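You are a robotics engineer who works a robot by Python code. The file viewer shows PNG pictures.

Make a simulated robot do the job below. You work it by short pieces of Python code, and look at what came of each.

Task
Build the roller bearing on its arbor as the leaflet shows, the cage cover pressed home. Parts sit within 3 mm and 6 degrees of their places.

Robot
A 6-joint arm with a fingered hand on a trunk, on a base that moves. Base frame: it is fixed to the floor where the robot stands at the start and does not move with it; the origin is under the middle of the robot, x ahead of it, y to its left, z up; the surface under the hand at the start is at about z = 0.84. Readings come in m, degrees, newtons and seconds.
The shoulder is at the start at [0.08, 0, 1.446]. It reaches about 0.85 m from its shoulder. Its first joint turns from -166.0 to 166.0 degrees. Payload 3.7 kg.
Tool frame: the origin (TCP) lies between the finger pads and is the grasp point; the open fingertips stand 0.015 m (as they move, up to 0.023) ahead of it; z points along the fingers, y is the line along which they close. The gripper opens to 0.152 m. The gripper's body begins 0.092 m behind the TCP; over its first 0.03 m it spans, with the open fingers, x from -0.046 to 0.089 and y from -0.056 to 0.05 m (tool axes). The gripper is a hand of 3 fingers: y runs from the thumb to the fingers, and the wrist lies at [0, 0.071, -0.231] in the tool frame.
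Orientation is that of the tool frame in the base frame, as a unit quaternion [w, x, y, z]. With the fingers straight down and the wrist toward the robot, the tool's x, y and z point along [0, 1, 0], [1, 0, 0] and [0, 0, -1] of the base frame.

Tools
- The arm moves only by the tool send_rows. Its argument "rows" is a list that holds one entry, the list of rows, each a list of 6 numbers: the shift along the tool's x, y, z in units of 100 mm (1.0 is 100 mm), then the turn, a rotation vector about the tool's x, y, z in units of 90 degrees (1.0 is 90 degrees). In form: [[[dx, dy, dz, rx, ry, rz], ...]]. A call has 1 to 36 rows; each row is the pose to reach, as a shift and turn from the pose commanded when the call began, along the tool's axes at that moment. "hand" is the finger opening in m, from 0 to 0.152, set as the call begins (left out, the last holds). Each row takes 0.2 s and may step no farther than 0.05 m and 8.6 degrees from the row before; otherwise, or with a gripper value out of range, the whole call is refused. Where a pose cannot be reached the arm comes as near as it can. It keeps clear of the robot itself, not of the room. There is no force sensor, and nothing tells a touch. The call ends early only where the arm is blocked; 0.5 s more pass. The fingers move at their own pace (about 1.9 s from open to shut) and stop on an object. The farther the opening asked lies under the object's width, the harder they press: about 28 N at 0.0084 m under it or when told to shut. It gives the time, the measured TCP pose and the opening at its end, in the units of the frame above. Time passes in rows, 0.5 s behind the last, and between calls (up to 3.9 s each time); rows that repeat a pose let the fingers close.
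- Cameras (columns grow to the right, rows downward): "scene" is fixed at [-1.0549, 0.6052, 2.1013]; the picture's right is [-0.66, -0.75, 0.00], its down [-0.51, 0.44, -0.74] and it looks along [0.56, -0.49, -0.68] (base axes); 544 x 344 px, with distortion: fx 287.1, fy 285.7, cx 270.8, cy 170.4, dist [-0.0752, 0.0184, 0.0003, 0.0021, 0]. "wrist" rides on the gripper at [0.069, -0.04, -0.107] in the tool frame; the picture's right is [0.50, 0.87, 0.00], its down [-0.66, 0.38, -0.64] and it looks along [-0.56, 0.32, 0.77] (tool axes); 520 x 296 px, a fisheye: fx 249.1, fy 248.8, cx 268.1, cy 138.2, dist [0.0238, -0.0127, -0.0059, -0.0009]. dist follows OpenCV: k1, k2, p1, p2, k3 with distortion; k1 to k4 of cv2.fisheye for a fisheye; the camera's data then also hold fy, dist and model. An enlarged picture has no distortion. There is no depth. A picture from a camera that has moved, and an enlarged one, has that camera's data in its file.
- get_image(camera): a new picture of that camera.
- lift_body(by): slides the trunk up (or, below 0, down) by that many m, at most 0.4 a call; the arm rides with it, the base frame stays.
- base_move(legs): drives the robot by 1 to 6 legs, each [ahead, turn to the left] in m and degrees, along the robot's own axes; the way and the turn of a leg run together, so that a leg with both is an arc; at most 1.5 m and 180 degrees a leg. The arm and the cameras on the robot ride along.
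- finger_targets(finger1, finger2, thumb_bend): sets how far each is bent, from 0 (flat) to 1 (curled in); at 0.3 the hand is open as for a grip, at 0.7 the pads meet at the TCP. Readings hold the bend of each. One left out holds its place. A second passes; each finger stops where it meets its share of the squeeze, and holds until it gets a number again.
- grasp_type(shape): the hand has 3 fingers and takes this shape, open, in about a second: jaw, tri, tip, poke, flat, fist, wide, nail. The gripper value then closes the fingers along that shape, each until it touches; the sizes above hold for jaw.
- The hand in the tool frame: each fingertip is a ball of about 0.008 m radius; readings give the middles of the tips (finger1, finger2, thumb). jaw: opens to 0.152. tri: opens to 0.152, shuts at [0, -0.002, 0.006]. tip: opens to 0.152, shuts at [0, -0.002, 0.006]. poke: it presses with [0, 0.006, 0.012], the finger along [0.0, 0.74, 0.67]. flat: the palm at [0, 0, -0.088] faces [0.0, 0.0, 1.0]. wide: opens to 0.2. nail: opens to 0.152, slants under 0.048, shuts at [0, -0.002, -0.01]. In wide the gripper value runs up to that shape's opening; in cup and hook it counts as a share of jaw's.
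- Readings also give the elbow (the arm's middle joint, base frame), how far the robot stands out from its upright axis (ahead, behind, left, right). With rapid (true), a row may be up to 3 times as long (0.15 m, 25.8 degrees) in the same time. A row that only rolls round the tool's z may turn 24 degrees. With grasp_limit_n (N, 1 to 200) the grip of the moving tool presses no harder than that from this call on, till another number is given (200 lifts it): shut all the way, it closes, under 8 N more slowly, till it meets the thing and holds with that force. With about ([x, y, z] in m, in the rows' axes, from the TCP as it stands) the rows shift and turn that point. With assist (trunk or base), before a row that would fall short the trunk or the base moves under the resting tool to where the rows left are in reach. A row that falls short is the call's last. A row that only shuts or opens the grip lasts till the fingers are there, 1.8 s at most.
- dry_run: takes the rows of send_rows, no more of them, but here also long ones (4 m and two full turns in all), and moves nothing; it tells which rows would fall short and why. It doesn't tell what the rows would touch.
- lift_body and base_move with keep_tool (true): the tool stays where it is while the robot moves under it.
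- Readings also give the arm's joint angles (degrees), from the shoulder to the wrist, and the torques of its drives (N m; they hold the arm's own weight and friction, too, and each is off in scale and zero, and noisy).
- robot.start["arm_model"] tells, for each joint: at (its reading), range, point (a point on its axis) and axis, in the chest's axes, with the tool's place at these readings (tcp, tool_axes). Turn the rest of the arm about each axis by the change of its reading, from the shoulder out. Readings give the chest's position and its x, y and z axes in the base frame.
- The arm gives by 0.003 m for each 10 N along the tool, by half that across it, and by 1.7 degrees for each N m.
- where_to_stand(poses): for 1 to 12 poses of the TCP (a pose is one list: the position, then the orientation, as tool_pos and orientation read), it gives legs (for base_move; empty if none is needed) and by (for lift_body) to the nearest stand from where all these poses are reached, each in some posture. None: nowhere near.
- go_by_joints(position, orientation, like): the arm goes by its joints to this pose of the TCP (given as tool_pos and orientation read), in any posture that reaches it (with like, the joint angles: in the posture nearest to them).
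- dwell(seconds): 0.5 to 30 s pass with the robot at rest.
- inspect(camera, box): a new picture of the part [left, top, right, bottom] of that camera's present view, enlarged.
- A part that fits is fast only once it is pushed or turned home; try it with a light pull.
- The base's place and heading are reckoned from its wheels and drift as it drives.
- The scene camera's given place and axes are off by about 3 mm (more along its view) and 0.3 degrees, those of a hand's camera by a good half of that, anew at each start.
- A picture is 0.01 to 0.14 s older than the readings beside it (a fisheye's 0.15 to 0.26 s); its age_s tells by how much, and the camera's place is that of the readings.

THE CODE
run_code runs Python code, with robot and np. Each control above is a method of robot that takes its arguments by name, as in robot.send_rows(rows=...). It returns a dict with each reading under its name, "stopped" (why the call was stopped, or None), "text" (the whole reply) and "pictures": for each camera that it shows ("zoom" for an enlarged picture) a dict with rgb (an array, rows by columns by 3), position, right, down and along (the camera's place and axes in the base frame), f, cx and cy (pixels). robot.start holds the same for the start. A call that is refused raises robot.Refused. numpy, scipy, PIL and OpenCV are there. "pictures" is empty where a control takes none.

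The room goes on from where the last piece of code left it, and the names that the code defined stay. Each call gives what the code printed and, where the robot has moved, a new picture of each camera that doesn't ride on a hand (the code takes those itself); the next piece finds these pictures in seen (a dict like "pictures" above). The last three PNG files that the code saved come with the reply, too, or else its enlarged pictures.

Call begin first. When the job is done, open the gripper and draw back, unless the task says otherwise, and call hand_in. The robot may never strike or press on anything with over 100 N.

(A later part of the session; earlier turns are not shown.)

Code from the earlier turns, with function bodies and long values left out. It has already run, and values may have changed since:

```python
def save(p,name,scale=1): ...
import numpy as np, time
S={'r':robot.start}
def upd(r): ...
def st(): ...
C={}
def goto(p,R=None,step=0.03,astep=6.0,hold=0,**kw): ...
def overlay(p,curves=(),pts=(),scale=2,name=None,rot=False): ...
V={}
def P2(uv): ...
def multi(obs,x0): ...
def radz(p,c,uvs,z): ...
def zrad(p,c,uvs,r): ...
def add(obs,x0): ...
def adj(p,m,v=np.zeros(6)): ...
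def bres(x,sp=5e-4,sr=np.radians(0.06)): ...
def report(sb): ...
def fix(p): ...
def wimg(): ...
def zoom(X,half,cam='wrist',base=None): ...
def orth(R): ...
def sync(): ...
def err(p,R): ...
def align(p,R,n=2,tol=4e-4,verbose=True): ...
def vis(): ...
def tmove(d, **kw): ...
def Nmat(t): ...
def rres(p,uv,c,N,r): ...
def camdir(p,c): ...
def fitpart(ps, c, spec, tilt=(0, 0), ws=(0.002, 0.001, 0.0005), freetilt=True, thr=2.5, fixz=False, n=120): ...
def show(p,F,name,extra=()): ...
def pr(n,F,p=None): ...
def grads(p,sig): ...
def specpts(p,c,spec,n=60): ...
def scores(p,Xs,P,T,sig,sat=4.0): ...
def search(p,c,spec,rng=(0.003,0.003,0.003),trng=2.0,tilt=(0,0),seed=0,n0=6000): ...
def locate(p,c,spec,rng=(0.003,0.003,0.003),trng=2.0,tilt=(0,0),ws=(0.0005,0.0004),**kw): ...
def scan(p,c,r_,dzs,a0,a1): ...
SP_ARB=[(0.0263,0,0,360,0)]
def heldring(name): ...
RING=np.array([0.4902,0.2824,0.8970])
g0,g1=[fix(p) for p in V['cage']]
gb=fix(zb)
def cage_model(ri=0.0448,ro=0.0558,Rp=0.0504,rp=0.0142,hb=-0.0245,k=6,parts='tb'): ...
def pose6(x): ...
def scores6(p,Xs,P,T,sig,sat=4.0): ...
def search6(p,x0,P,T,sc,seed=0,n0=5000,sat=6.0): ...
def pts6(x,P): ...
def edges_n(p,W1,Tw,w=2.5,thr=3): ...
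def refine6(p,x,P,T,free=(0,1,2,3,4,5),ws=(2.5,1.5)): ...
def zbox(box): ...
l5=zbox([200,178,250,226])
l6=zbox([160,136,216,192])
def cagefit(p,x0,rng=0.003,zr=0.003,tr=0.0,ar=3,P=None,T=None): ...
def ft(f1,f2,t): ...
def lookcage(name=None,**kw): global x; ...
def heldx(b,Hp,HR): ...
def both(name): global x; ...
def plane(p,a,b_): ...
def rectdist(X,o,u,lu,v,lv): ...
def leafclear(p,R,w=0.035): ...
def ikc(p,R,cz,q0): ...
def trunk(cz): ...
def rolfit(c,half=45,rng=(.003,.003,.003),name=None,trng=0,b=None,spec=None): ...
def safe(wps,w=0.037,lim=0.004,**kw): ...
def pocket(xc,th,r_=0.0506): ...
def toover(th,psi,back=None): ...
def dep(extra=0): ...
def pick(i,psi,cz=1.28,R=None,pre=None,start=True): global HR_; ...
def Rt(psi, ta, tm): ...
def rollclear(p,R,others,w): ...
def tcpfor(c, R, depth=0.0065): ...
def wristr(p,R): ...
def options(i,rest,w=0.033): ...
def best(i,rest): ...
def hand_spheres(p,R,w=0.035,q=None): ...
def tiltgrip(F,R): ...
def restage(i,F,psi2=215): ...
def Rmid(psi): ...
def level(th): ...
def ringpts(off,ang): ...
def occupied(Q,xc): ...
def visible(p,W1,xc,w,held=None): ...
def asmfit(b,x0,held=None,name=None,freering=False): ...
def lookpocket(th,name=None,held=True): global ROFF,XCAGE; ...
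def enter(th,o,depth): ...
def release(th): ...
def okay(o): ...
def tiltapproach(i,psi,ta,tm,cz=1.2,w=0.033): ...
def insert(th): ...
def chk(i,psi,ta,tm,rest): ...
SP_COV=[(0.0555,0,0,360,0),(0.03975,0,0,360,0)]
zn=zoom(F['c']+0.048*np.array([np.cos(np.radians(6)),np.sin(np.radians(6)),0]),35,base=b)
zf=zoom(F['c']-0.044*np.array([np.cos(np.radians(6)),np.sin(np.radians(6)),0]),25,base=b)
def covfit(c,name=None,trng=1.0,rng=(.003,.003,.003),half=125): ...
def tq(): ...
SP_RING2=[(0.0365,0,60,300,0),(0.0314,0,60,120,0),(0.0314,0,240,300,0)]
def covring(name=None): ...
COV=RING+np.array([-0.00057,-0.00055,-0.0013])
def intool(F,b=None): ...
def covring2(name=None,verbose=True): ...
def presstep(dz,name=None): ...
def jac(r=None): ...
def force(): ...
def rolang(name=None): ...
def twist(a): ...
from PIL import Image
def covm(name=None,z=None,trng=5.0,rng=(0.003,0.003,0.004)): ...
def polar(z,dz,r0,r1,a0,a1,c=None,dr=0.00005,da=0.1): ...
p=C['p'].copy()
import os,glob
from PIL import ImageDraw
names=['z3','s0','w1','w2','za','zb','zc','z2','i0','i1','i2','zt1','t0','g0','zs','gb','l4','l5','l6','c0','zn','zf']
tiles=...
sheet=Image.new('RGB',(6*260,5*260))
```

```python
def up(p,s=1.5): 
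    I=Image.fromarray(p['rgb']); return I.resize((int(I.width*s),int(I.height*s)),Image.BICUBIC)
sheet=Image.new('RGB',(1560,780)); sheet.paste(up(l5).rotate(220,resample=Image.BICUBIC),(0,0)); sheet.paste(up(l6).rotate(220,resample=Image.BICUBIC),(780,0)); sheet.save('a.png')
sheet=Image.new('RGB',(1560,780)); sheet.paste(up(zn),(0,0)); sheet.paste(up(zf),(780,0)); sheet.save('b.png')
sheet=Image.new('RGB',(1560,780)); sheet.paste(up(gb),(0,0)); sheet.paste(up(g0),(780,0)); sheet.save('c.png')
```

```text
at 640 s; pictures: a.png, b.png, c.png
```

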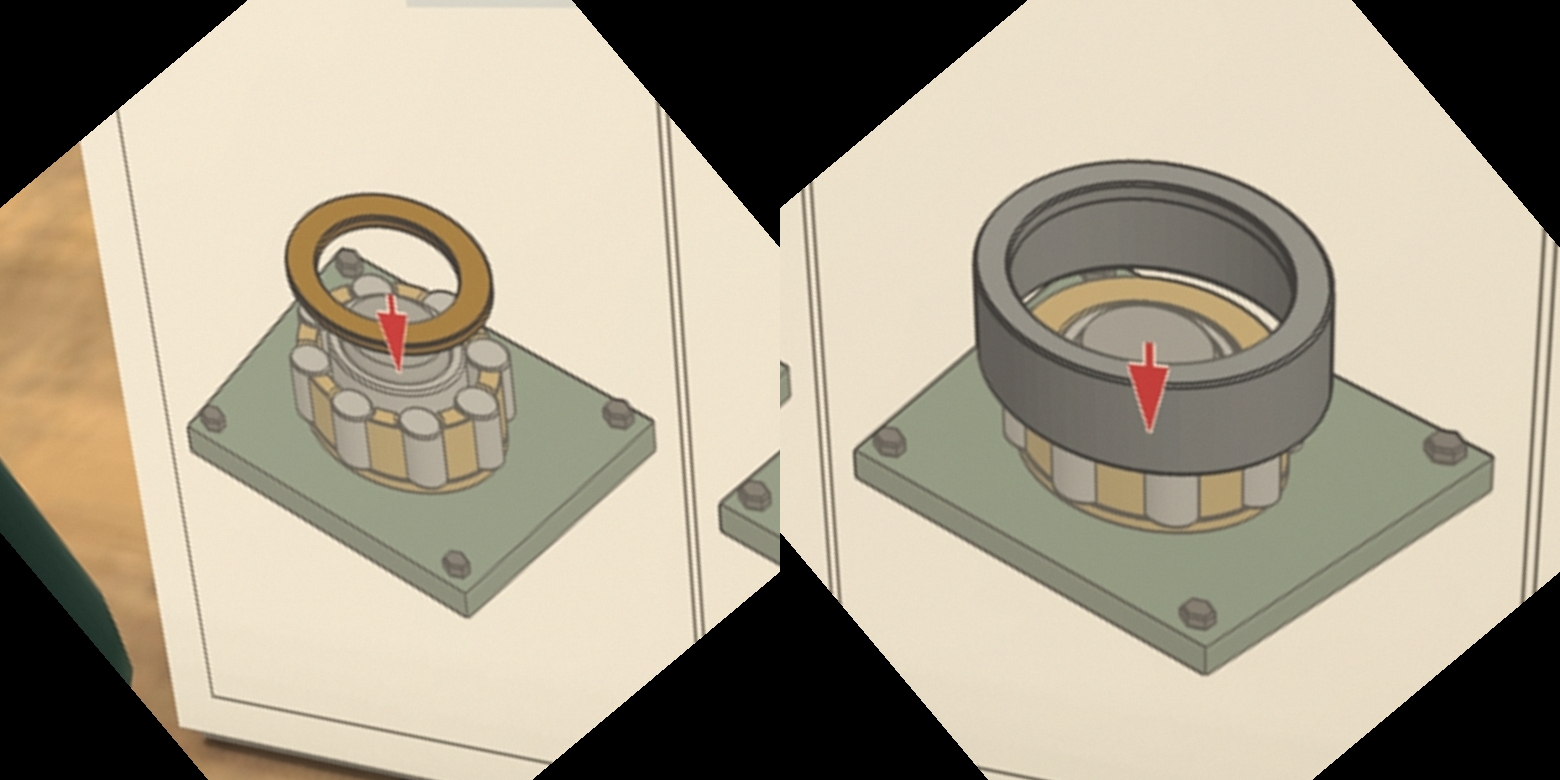

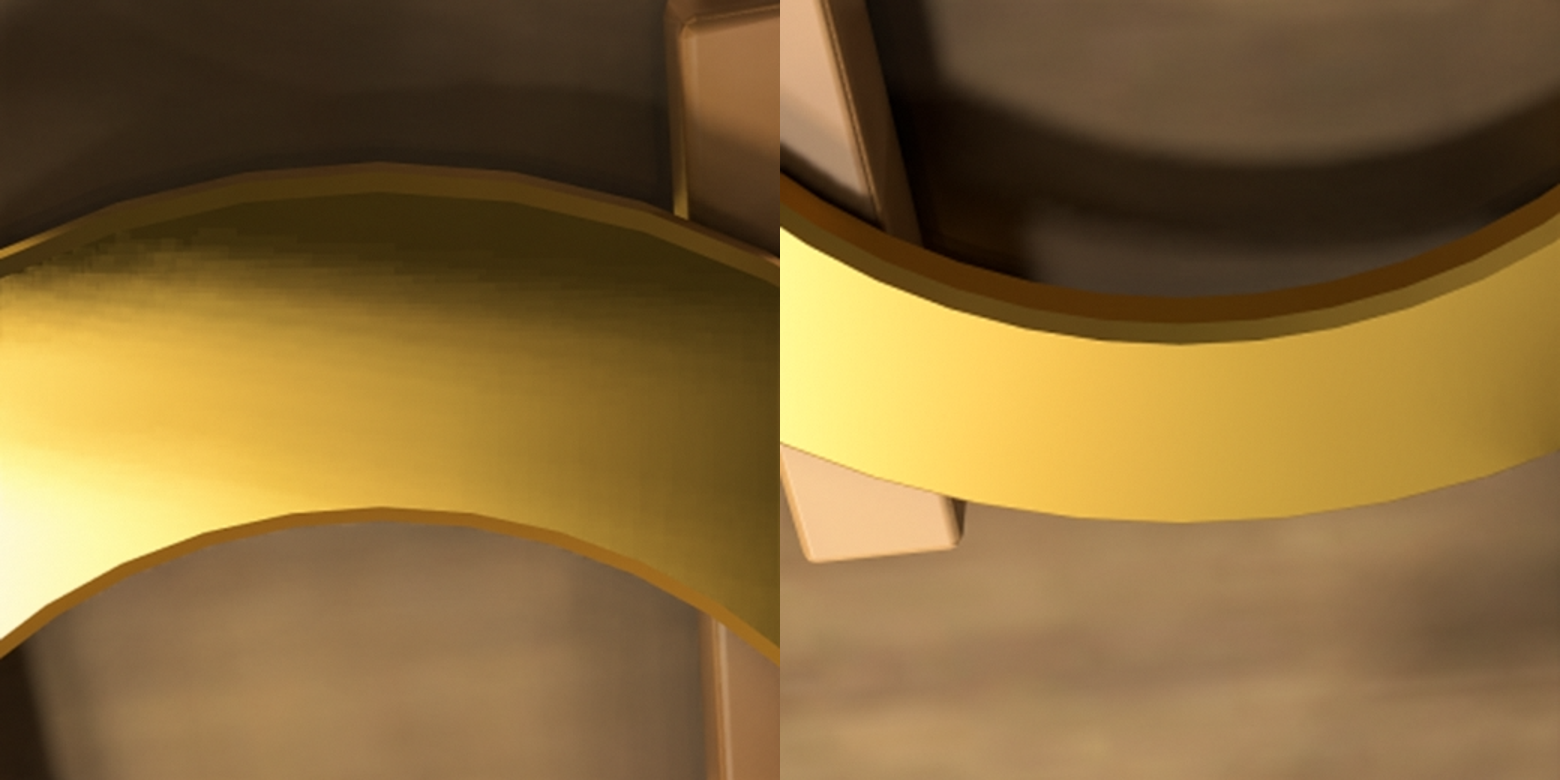

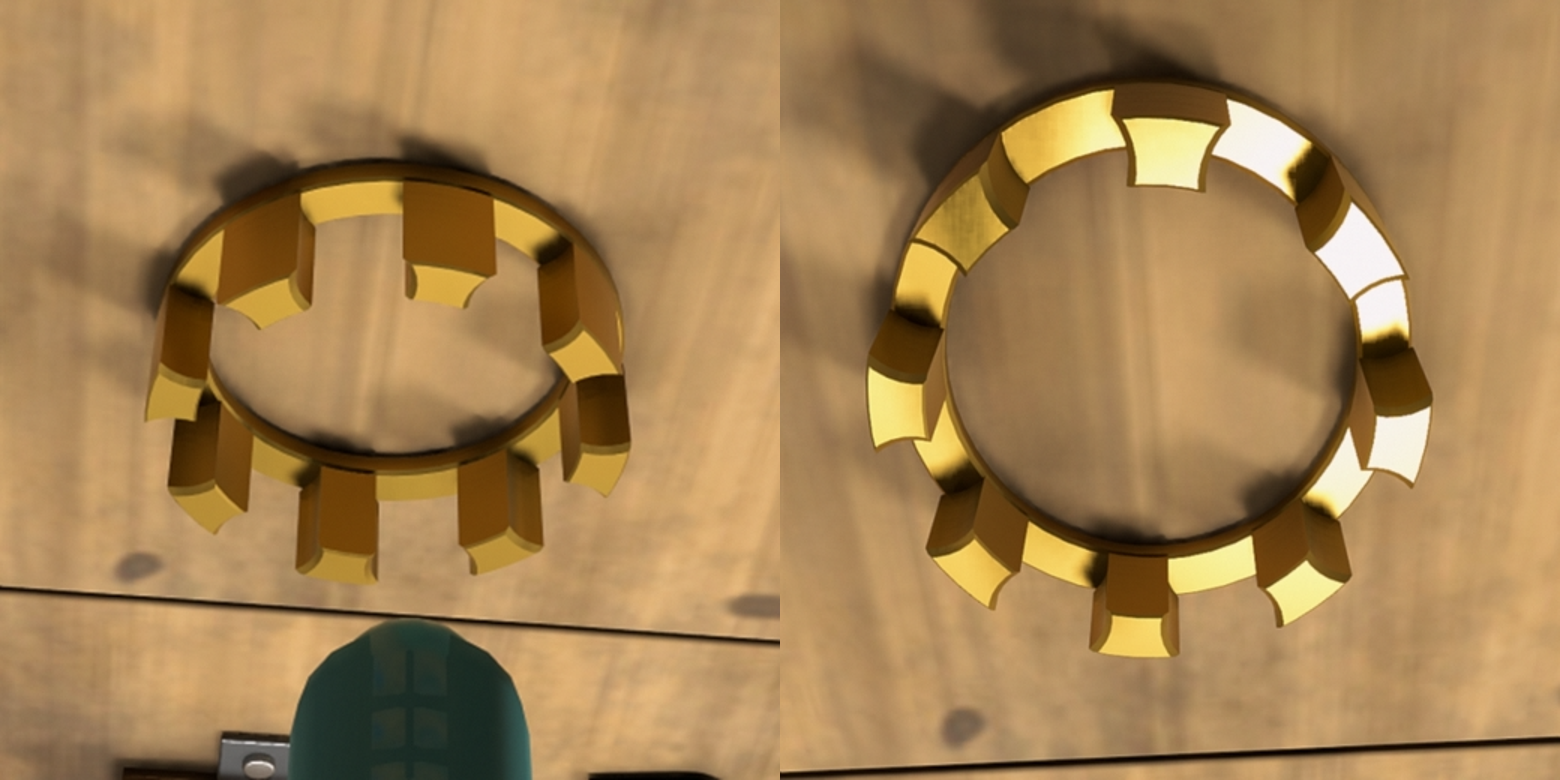

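```python
def covm(name=None,z=None,trng=3.0,rng=(0.002,0.002,0.003),dzs=(-0.001,0.002),verbose=True):
    b=None
    if z is None:
        b=wimg(); z=zoom(COV,125,base=b)
    G=locate(z,RING,SP_RING2,rng=(0.003,0.003,0.003),trng=0.0)
    best=None
    for dz in dzs:
        F=locate(z,G['c']+np.array([-0.0003,0,dz]),SP_COV,rng=rng,trng=trng)
        if best is None or F['score']>best['score']: best=F
    F=best; F['z']=z
    if b is not None: F['t']=b['tR'].T@(F['c']-b['tp'])
    if verbose: print('d',np.round((F['c']-G['c'])*1000,2),'normal',np.round(F['N'][:,2],3),'s %.2f %.2f'%(F['score'],G['score']),'in tool',np.round(F.get('t',np.zeros(3))*1000,2))
    if name: overlay(z,F['curves']+G['curves'],name=name)
    return F,G
p=C['p'].copy(); p[2]-=0.04; goto(p,step=0.008,hold=2)
# friction hysteresis of the force estimate in free air
T0=np.array(S['r']['joint torques']); p[2]+=0.002; goto(p,step=0.001,hold=2); print('free air',force())
F,G=covm()
t=F['t']; tmove([t[0],t[1]+0.0145,0])
p=C['p'].copy(); p[2]-=t[2]+0.0035; goto(p,step=0.003,hold=2)
F,G=covm()
ft(0.44,0.44,0.32); ft(0.52,0.52,0.45)
F,G=covm('a.png')
```

```text
free air [ 0.0913 -0.2659  1.4698]
d [-0.19  0.72 -1.43] normal [0.002 0.    1.   ] s 0.93 0.97 in tool [  0.62 -15.56  10.49]
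d [-0.23  0.78 -1.34] normal [-0.     0.003  1.   ] s 0.91 0.96 in tool [ -0.29 -14.21  -4.02]
(0.44, 0.44, 0.32) [0.44, 0.44, 0.33] radii [58.2 58.2 84. ] z [6.7 6.4 6. ]
(0.52, 0.52, 0.45) [0.48, 0.47, 0.43] radii [51.1 52.1 71.1] z [6.8 7.4 7.1]
d [-0.44 -0.78 -1.05] normal [0.    0.004 1.   ] s 0.89 0.96 in tool [ -0.32 -12.43  -4.67]
at 647 s; pictures: scene, a.png
```

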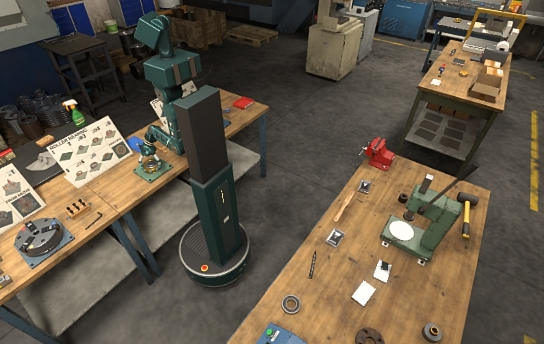

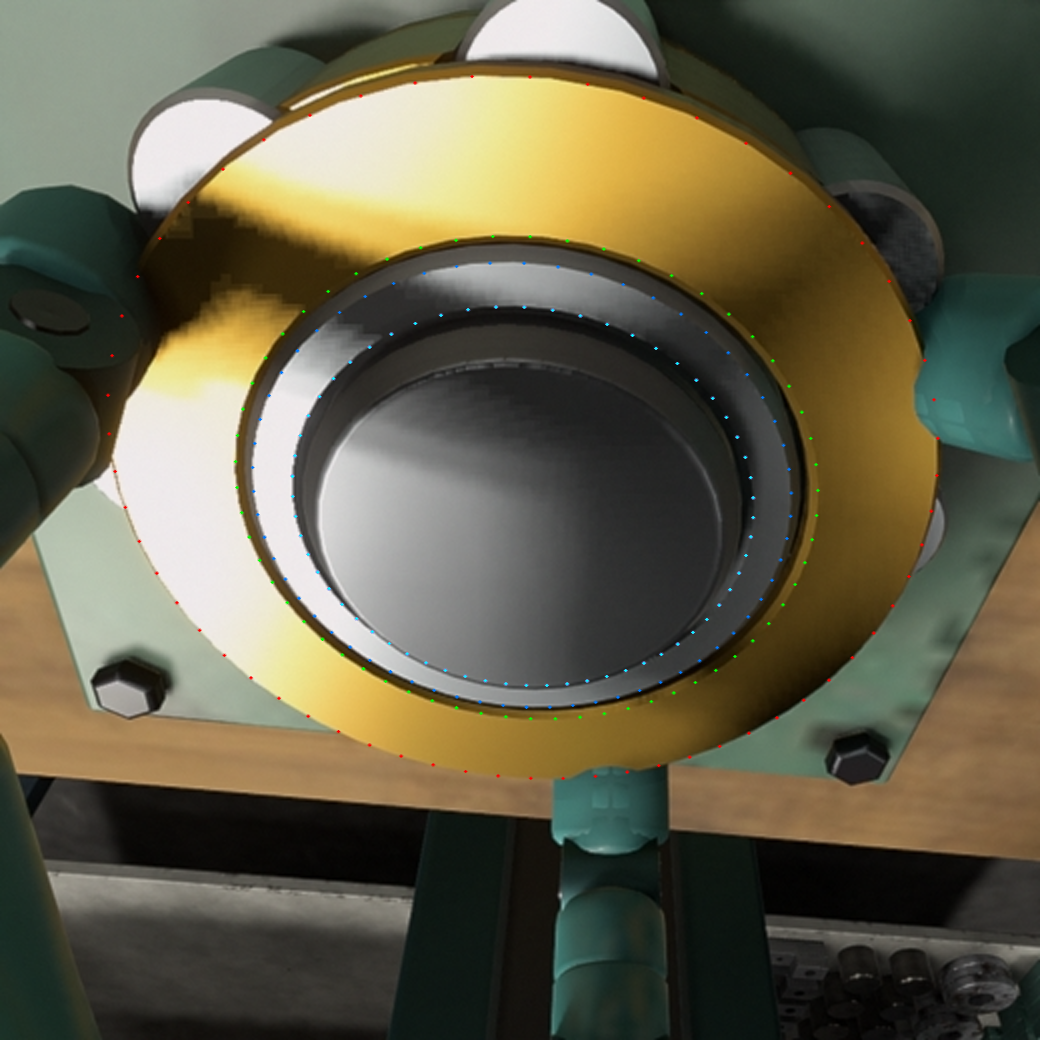

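```python
T0=np.array(S['r']['joint torques']); PP=C['p'].copy(); zA=F['z']
for dz in (0.002,0.004):
    p=PP.copy(); p[2]+=dz; goto(p,step=0.001,hold=2)
    print(dz,force()); F,G=covm('b.png')
zB=F['z']
```

```text
0.002 [ 0.2219 -3.4448  7.6355]
d [-0.36 -0.76 -0.46] normal [0.006 0.014 1.   ] s 0.89 0.97 in tool [ -0.52 -11.56  -4.55]
0.004 [-1.4797 -7.62   12.2732]
d [-0.37 -0.7   0.31] normal [0.012 0.029 1.   ] s 0.90 0.98 in tool [ -0.44 -11.31  -4.16]
at 649 s; pictures: scene, b.png
```

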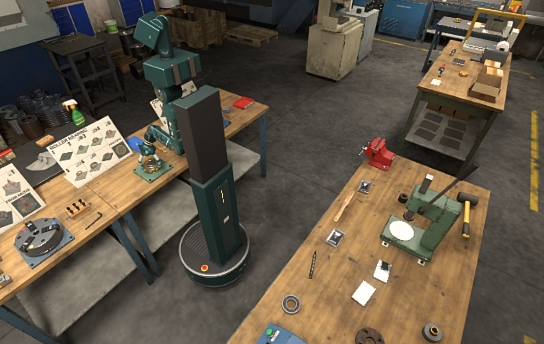

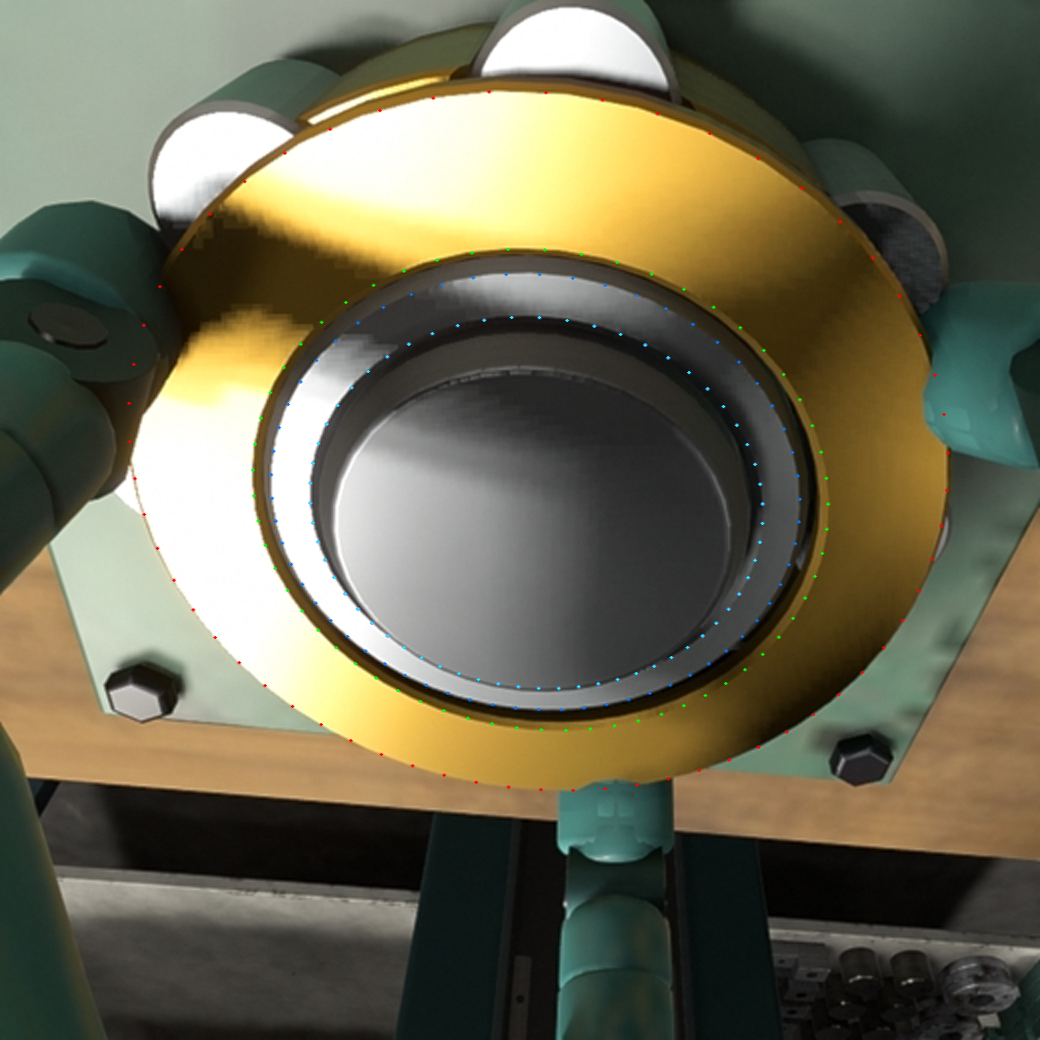

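```python
for k in range(2):
    p=C['p'].copy(); p[1]+=0.0012; p[0]+=0.0002; goto(p,step=0.001,hold=2)
    print(force(),S['r']['tool_pos']); F,G=covm('b.png')
zC=F['z']; print(np.round(np.hypot(*np.array(S['r']['fingertips'])[:,:2].T)*1000,1))
```

```text
[ 0.2291 -5.1989 -3.0988] [0.4892, 0.2727, 0.8989]
d [-0.13 -0.74  4.36] normal [0.002 0.046 0.999] s 0.92 0.97 in tool [-0.68 -9.93 -4.77]
[ 0.3649 -1.8262 -5.9589] [0.4891, 0.2728, 0.8988]
d [-2.82  1.72 -2.38] normal [-0.063 -0.018  0.998] s 0.55 0.81 in tool [ -6.15 -10.35   7.55]
[47.7 51.5 60.8]
at 651 s; pictures: scene, b.png
```

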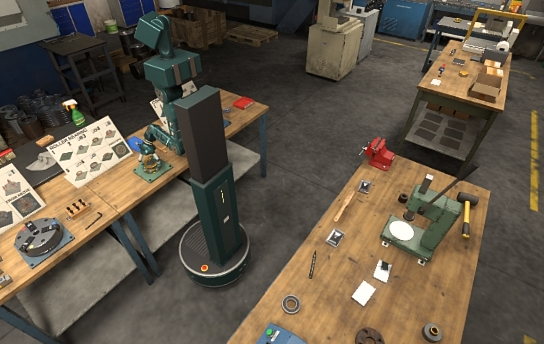

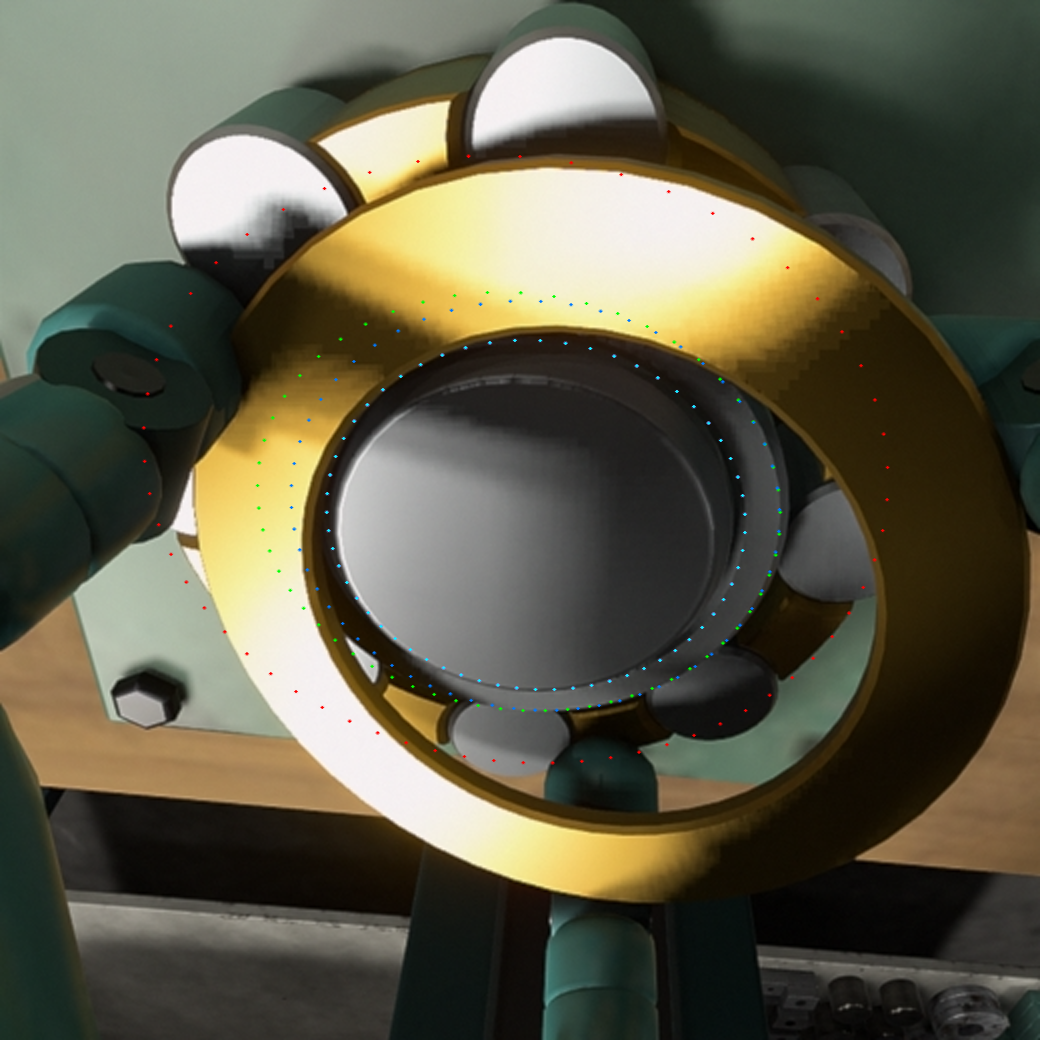

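```python
b=wimg(); z=zoom(COV+np.array([0,-0.008,0.012]),135,base=b)
G=locate(z,RING,[(0.0365,0,150,280,0),(0.0314,0,150,280,0)],rng=(0.003,0.003,0.003),trng=0.0)
A=locate(z,RING+np.array([0,0,0.007]),SP_ARB,rng=(0.003,0.003,0.003),trng=0.0)
print(G['c'],G['score'],A['c'],A['score'])
best=None
for tl in [(0,0),(8,0),(-8,0),(0,8),(0,-8),(12,0),(-12,0),(0,12),(0,-12),(12,-4),(12,4),(-12,4),(-12,-4)]:
    try:
        F=locate(z,COV+np.array([0,-0.007,0.016]),SP_COV,rng=(0.006,0.006,0.007),trng=5.0,tilt=tl)
    except Exception as e: print(tl,e); continue
    print(tl,np.round(F['c']*1000,1),np.round(F['N'][:,2],3),round(F['score'],2))
    if best is None or F['score']>best['score']: best=F
F=best; overlay(z,F['curves']+A['curves'],name='a.png'); save(b,'b.png',2)
zs=zoom(RING,20,cam='scene'); save(zs,'c.png',2)
print(S['r']['fingertips'],S['r']['bend'],b['tp'])
```

```text
[0.4943 0.2864 0.9028] 0.8543006333844326 [0.4926 0.2848 0.9054] 0.8937062768315015
(0, 0) [491.  274.6 912.9] [0.028 0.114 0.993] 0.71
(8, 0) [489.9 268.  915. ] [ 0.007 -0.993 -0.12 ] 0.45
(-8, 0) [490.  267.6 910.3] [-0.008  0.997 -0.079] 0.48
(0, 8) [492.  275.4 904. ] [ 0.999 -0.002 -0.049] 0.59
(0, -8) [492.6 272.1 903.9] [-0.979  0.008 -0.204] 0.55
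(12, 0) [490.3 274.1 905.5] [-0.002  0.448  0.894] 0.6
(-12, 0) [490.8 279.7 908.3] [ 0.009 -0.604  0.797] 0.55
(0, 12) [484.2 272.8 912.9] [-0.521  0.005  0.854] 0.57
(0, -12) [494.6 274.6 915.8] [0.483 0.013 0.875] 0.54
(12, -4) [490.6 275.1 904.7] [-0.012 -0.019  1.   ] 0.63
(12, 4) [490.2 275.2 904.4] [-0.001 -0.017  1.   ] 0.63
(-12, 4) [491.8 275.9 914.7] [0.045 0.225 0.973] 0.81
(-12, -4) [491.5 275.5 914.2] [-0.057  0.172  0.983] 0.75
[[0.0416, 0.0234, 0.0067], [-0.0444, 0.026, 0.0075], [0.0002, -0.0608, 0.0093]] [0.49, 0.47, 0.48] [0.4902 0.2729 0.9003]
at 651 s; pictures: a.png, b.png, c.png
```

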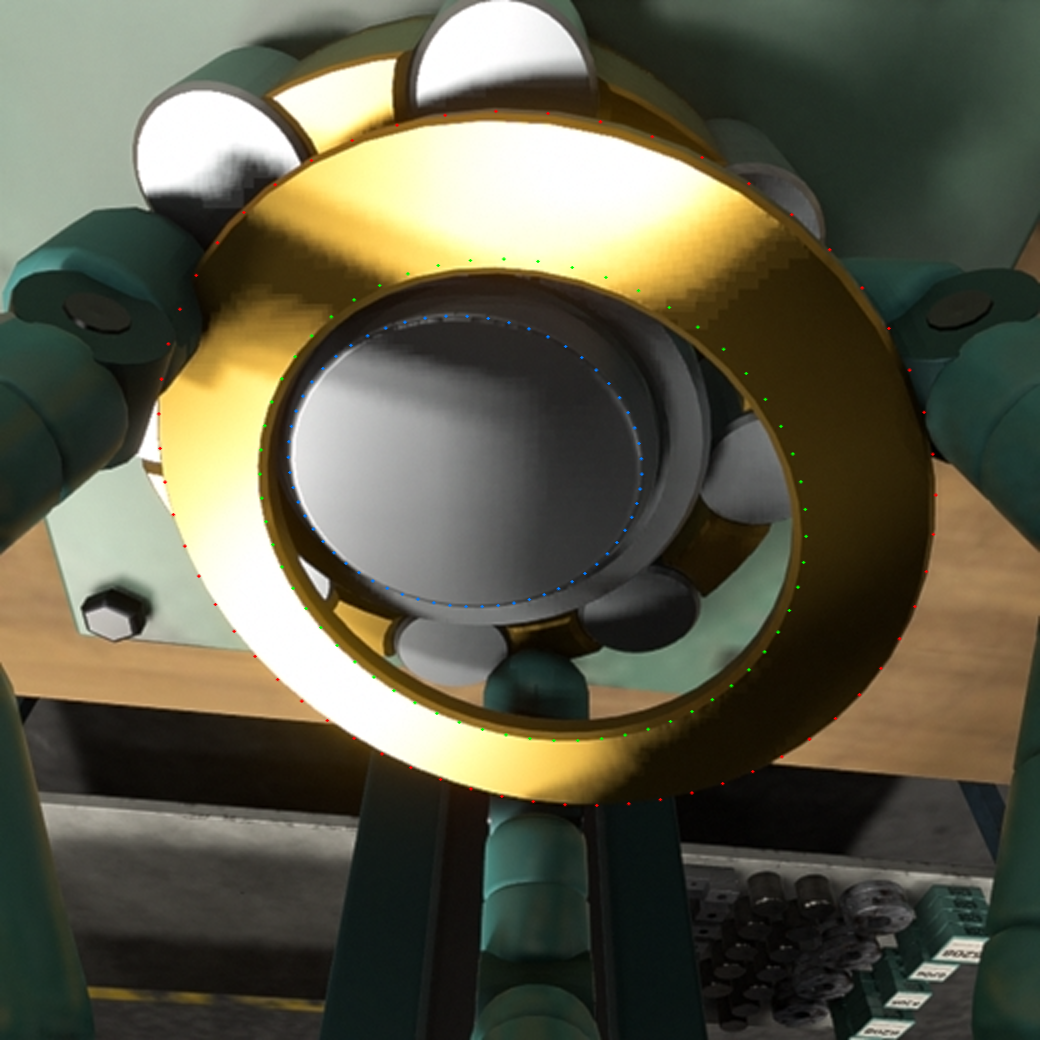

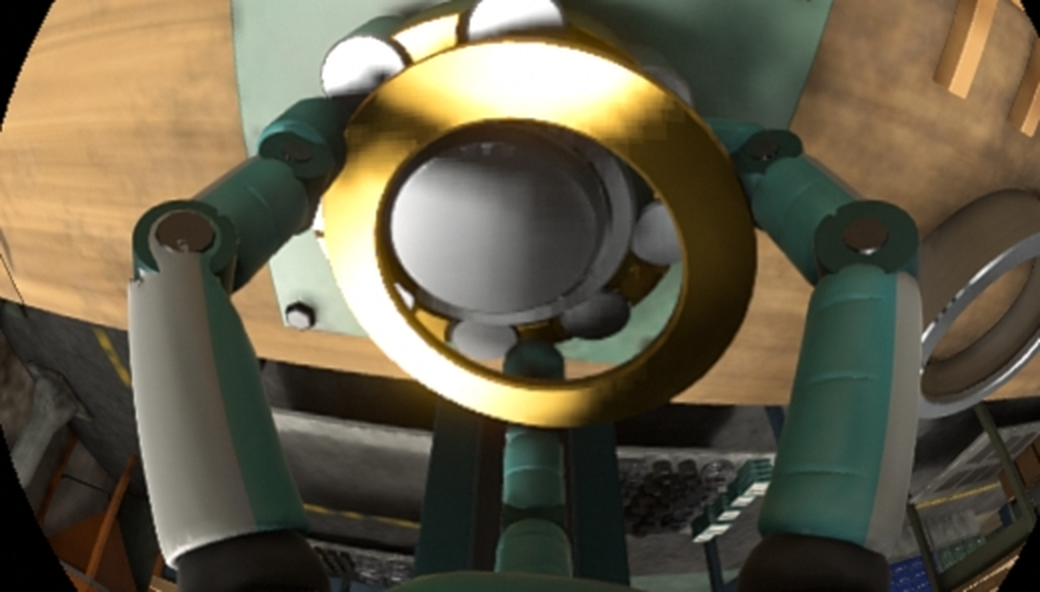

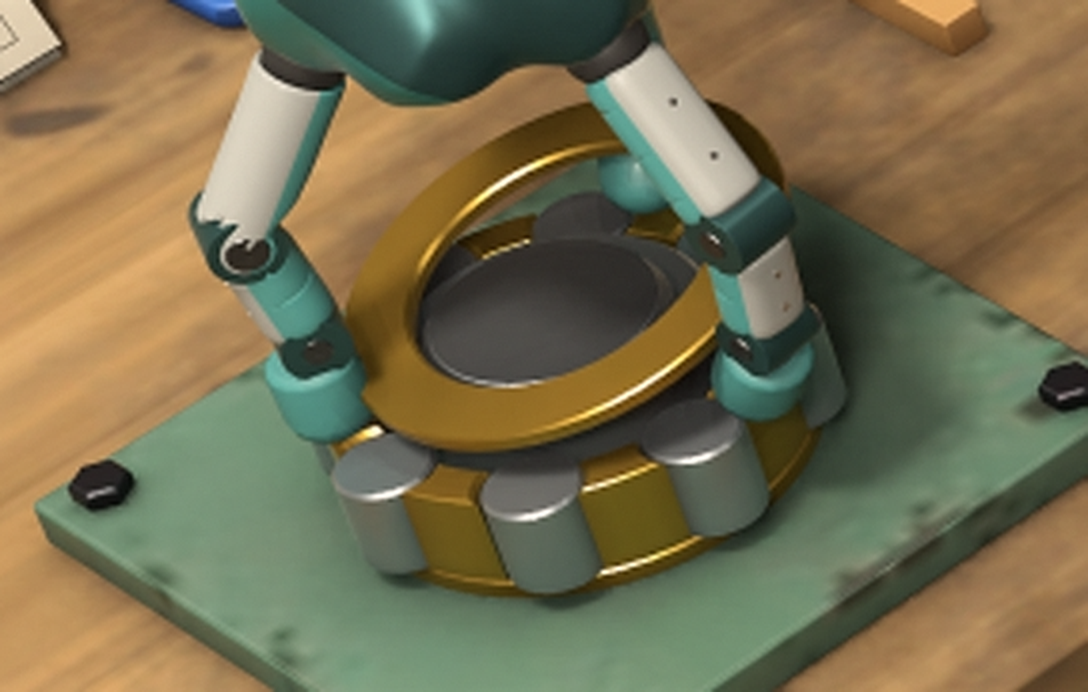

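```python
upd(robot.finger_targets(thumb_bend=0.42))
print(S['r']['bend'],np.round(np.hypot(*np.array(S['r']['fingertips'])[:,:2].T)*1000,1))
upd(robot.finger_targets(finger1=0.46,finger2=0.45,thumb_bend=0.38))
print(S['r']['bend'],np.round(np.hypot(*np.array(S['r']['fingertips'])[:,:2].T)*1000,1))
b=wimg(); z=zoom(COV+np.array([0,-0.004,0.008]),135,base=b); save(z,'a.png',2)
zs=zoom(RING,20,cam='scene'); save(zs,'c.png',2)
```

```text
[0.49, 0.48, 0.37] [47.2 50.7 76.4]
[0.45, 0.45, 0.36] [56.4 55.3 76.2]
at 653 s; pictures: scene, a.png, c.png
```

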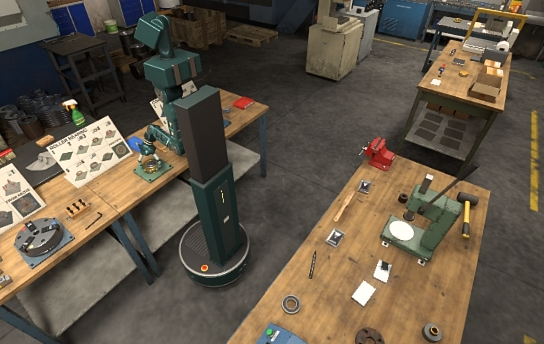

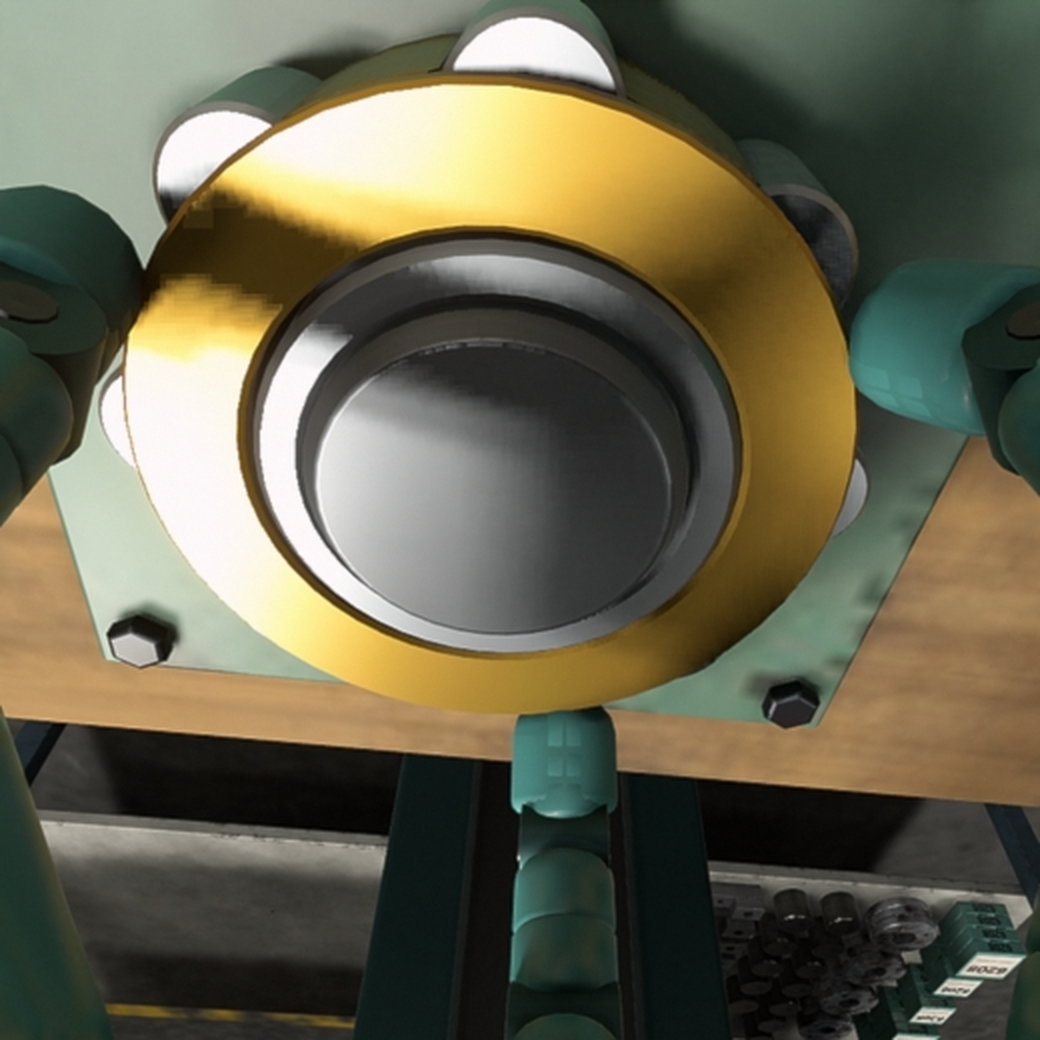

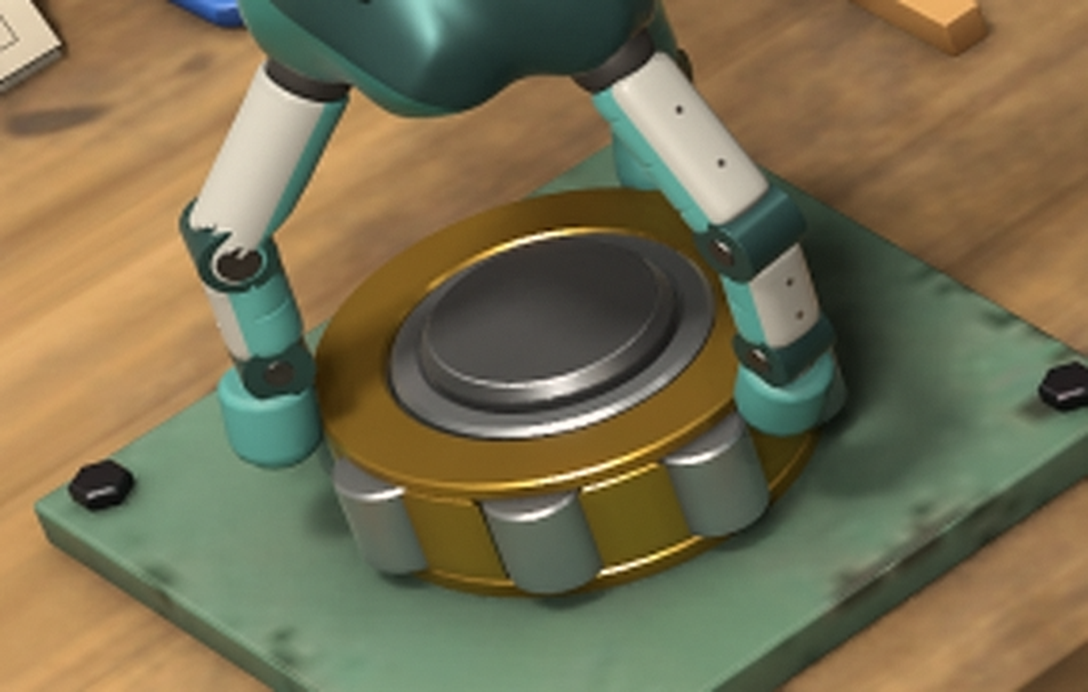

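```python
F,G=covm()
ft(0.40,0.40,0.28)
F,G=covm('a.png')
zs=zoom(RING,14,cam='scene'); save(zs,'c.png',2)
im=polar(F['z'],-0.0385,0.047,0.063,-30,65); Image.fromarray((255*(im/255.)**0.6).astype(np.uint8)).save('b.png')
```

```text
d [-0.12  0.5  -1.21] normal [0.002 0.003 1.   ] s 0.92 0.97 in tool [ -0.02 -12.05   1.36]
(0.4, 0.4, 0.28) [0.4, 0.4, 0.29] radii [65.  65.1 92.3] z [6.9 7.5 3.4]
d [-0.14  0.47 -1.22] normal [0.001 0.002 1.   ] s 0.92 0.97 in tool [  0.   -12.     0.55]
at 655 s; pictures: scene, a.png, c.png, b.png
```

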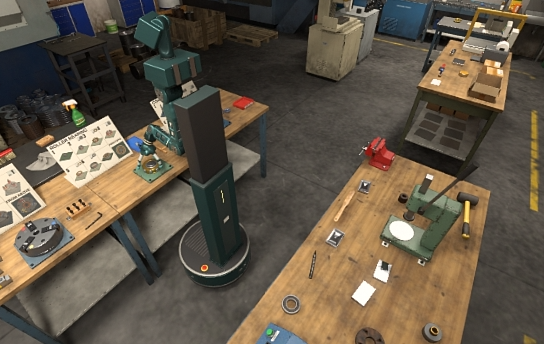

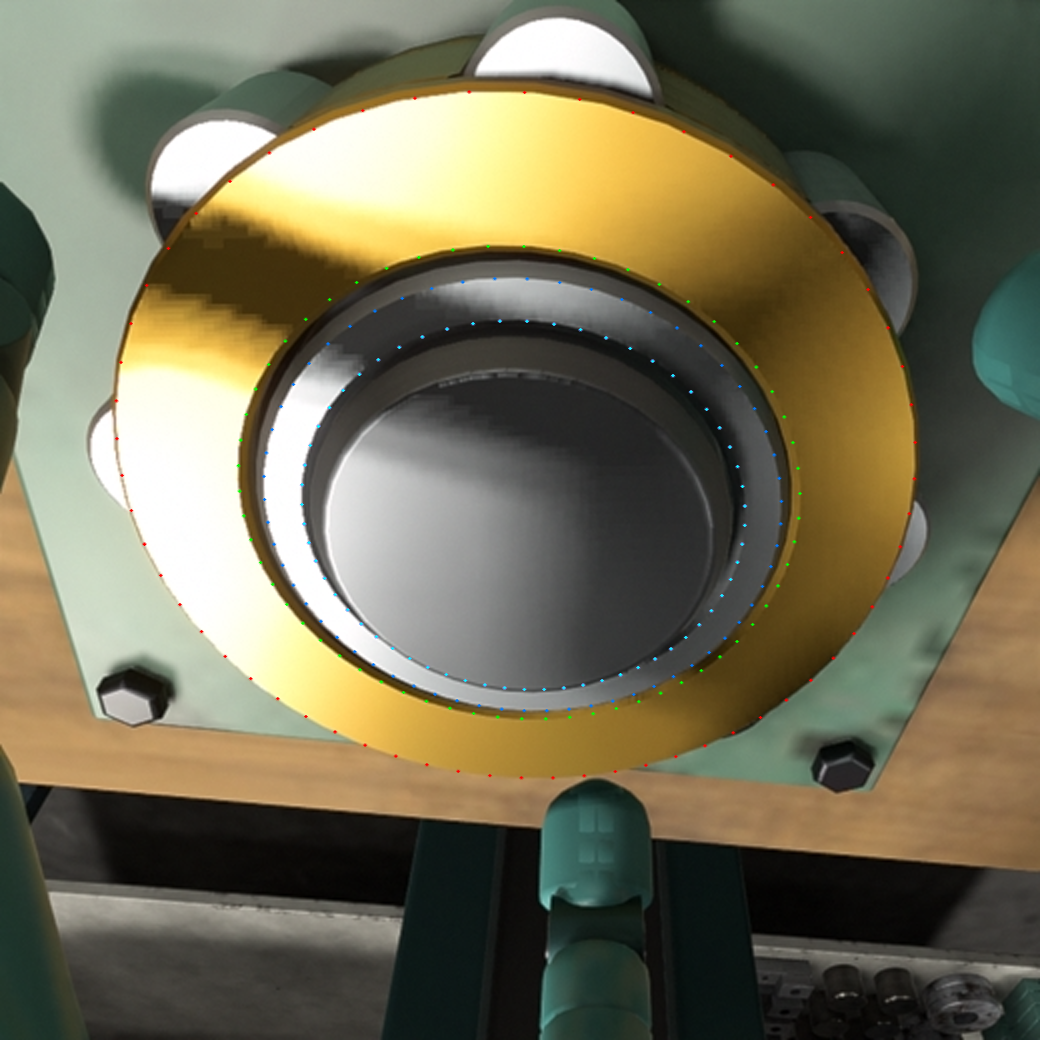

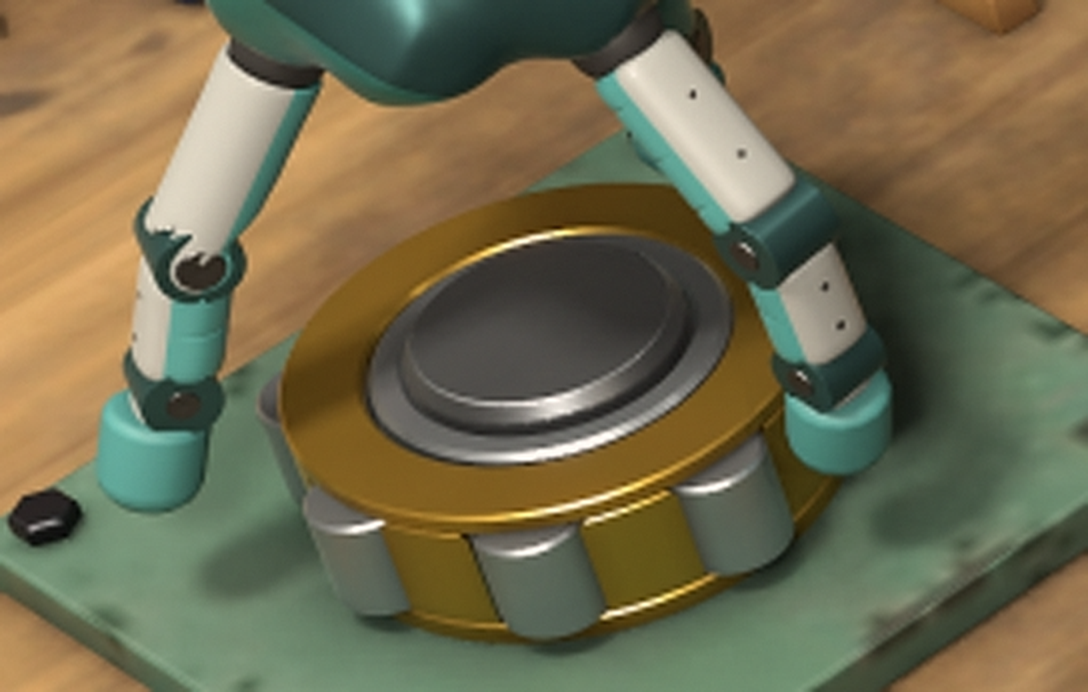

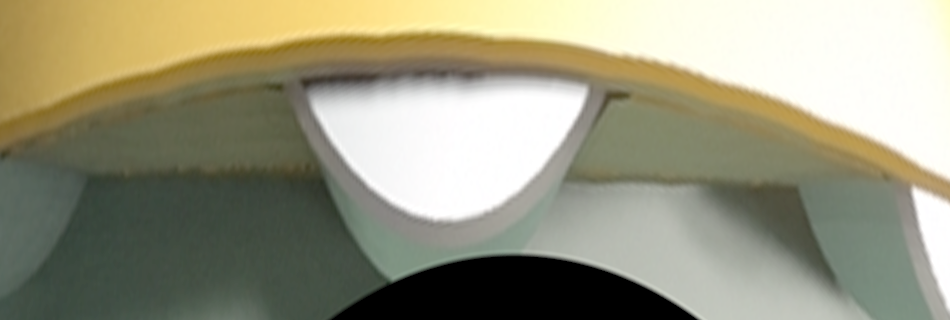

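```python
def radii(): return np.round(np.hypot(*np.array(S['r']['fingertips'])[:,:2].T)*1000,1)
def pullgrip():
    global T0
    F,G=covm(verbose=False); t=F['t']
    tmove([t[0],t[1]+0.0147,0])
    p=C['p'].copy(); p[2]-=t[2]+0.0023; goto(p,step=0.002,hold=2,grasp_limit_n=20)
    F,G=covm(); T0=np.array(S['r']['joint torques'])
    ft(0.44,0.44,0.32); ft(0.50,0.50,0.385)
    print('force',np.round(force(),1)); return covm('a.png')
F,G=pullgrip()
```

```text
d [-0.13  0.51 -1.28] normal [-0.     0.002  1.   ] s 0.91 0.97 in tool [ -0.79 -14.26  -2.17]
(0.44, 0.44, 0.32) [0.44, 0.44, 0.34] radii [57.8 58.4 82.3] z [5.5 6.8 6.2]
(0.5, 0.5, 0.385) [0.46, 0.45, 0.39] radii [53.2 54.8 75.1] z [6.  6.1 5.7]
force [ 0.4 -2.6  0.8]
d [-0.16  0.46 -1.13] normal [-0.    -0.001  1.   ] s 0.90 0.98 in tool [ -0.3  -13.73  -2.78]
at 658 s; pictures: scene, a.png
```

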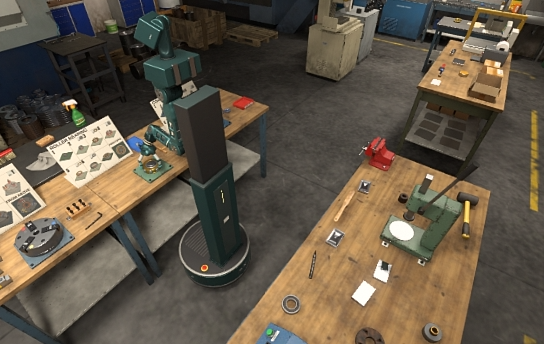

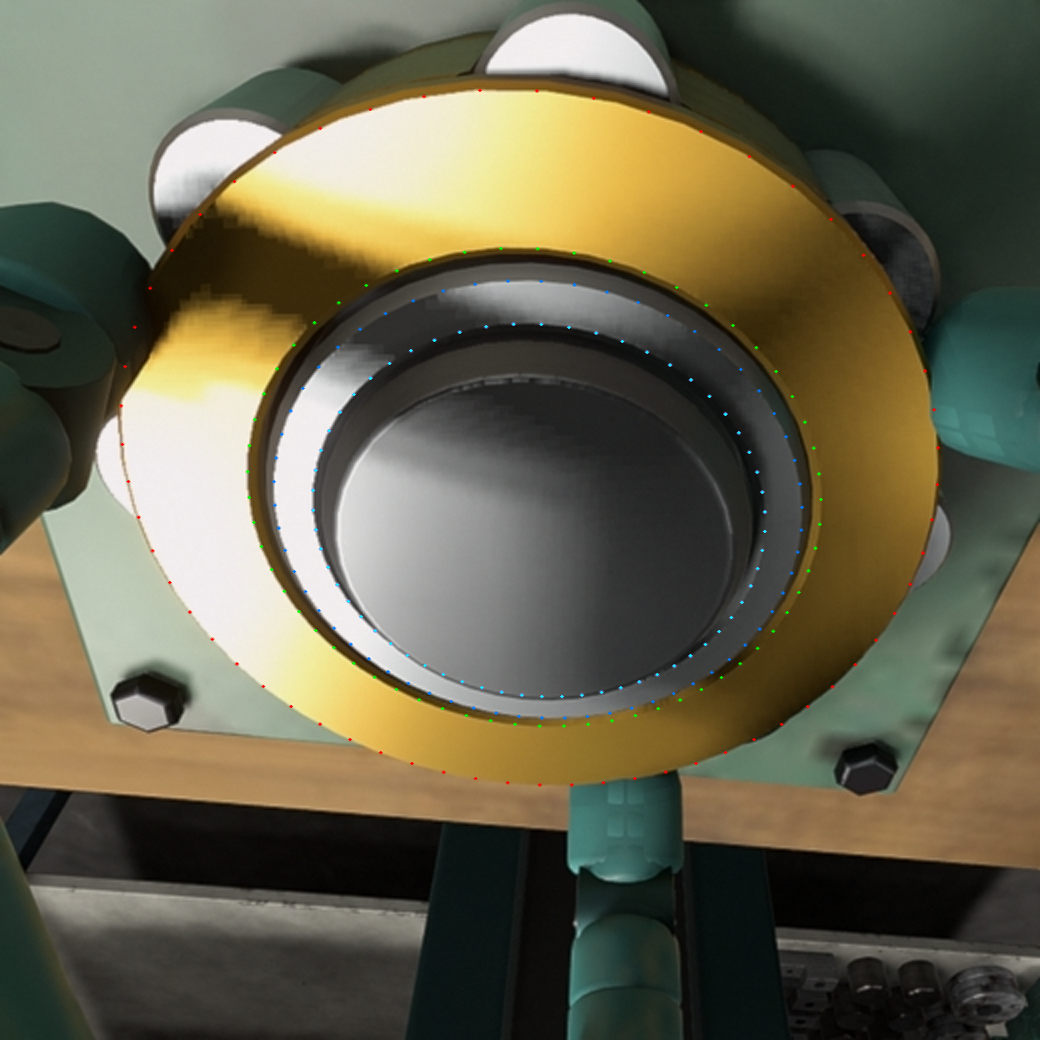

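```python
PP=C['p'].copy()
def pulltest(dzs=(0.001,0.002,0.003)):
    for dz in dzs:
        p=PP.copy(); p[2]+=dz; goto(p,step=0.001,hold=2)
        print(dz,np.round(force(),1),radii(),end=' '); F,G=covm('b.png')
        if (F['c']-G['c'])[2]>0.0008: break
    return F,G
F,G=pulltest()
```

```text
0.001 [-0.  -1.9  0.9] [52.7 53.2 75.9] d [-0.1   0.52 -1.29] normal [0.001 0.003 1.   ] s 0.91 0.97 in tool [ -0.24 -14.    -1.63]
0.002 [ 1.3 -2.6  2.8] [52.7 53.2 75.9] d [-0.19  0.49 -1.23] normal [0.    0.004 1.   ] s 0.91 0.98 in tool [ -0.38 -14.02  -1.51]
0.003 [ 0.8 -1.   4.8] [53.4 53.2 74.3] d [-0.2   0.49 -1.23] normal [0.002 0.003 1.   ] s 0.90 0.97 in tool [ -0.45 -13.77  -1.11]
at 661 s; pictures: scene, b.png
```

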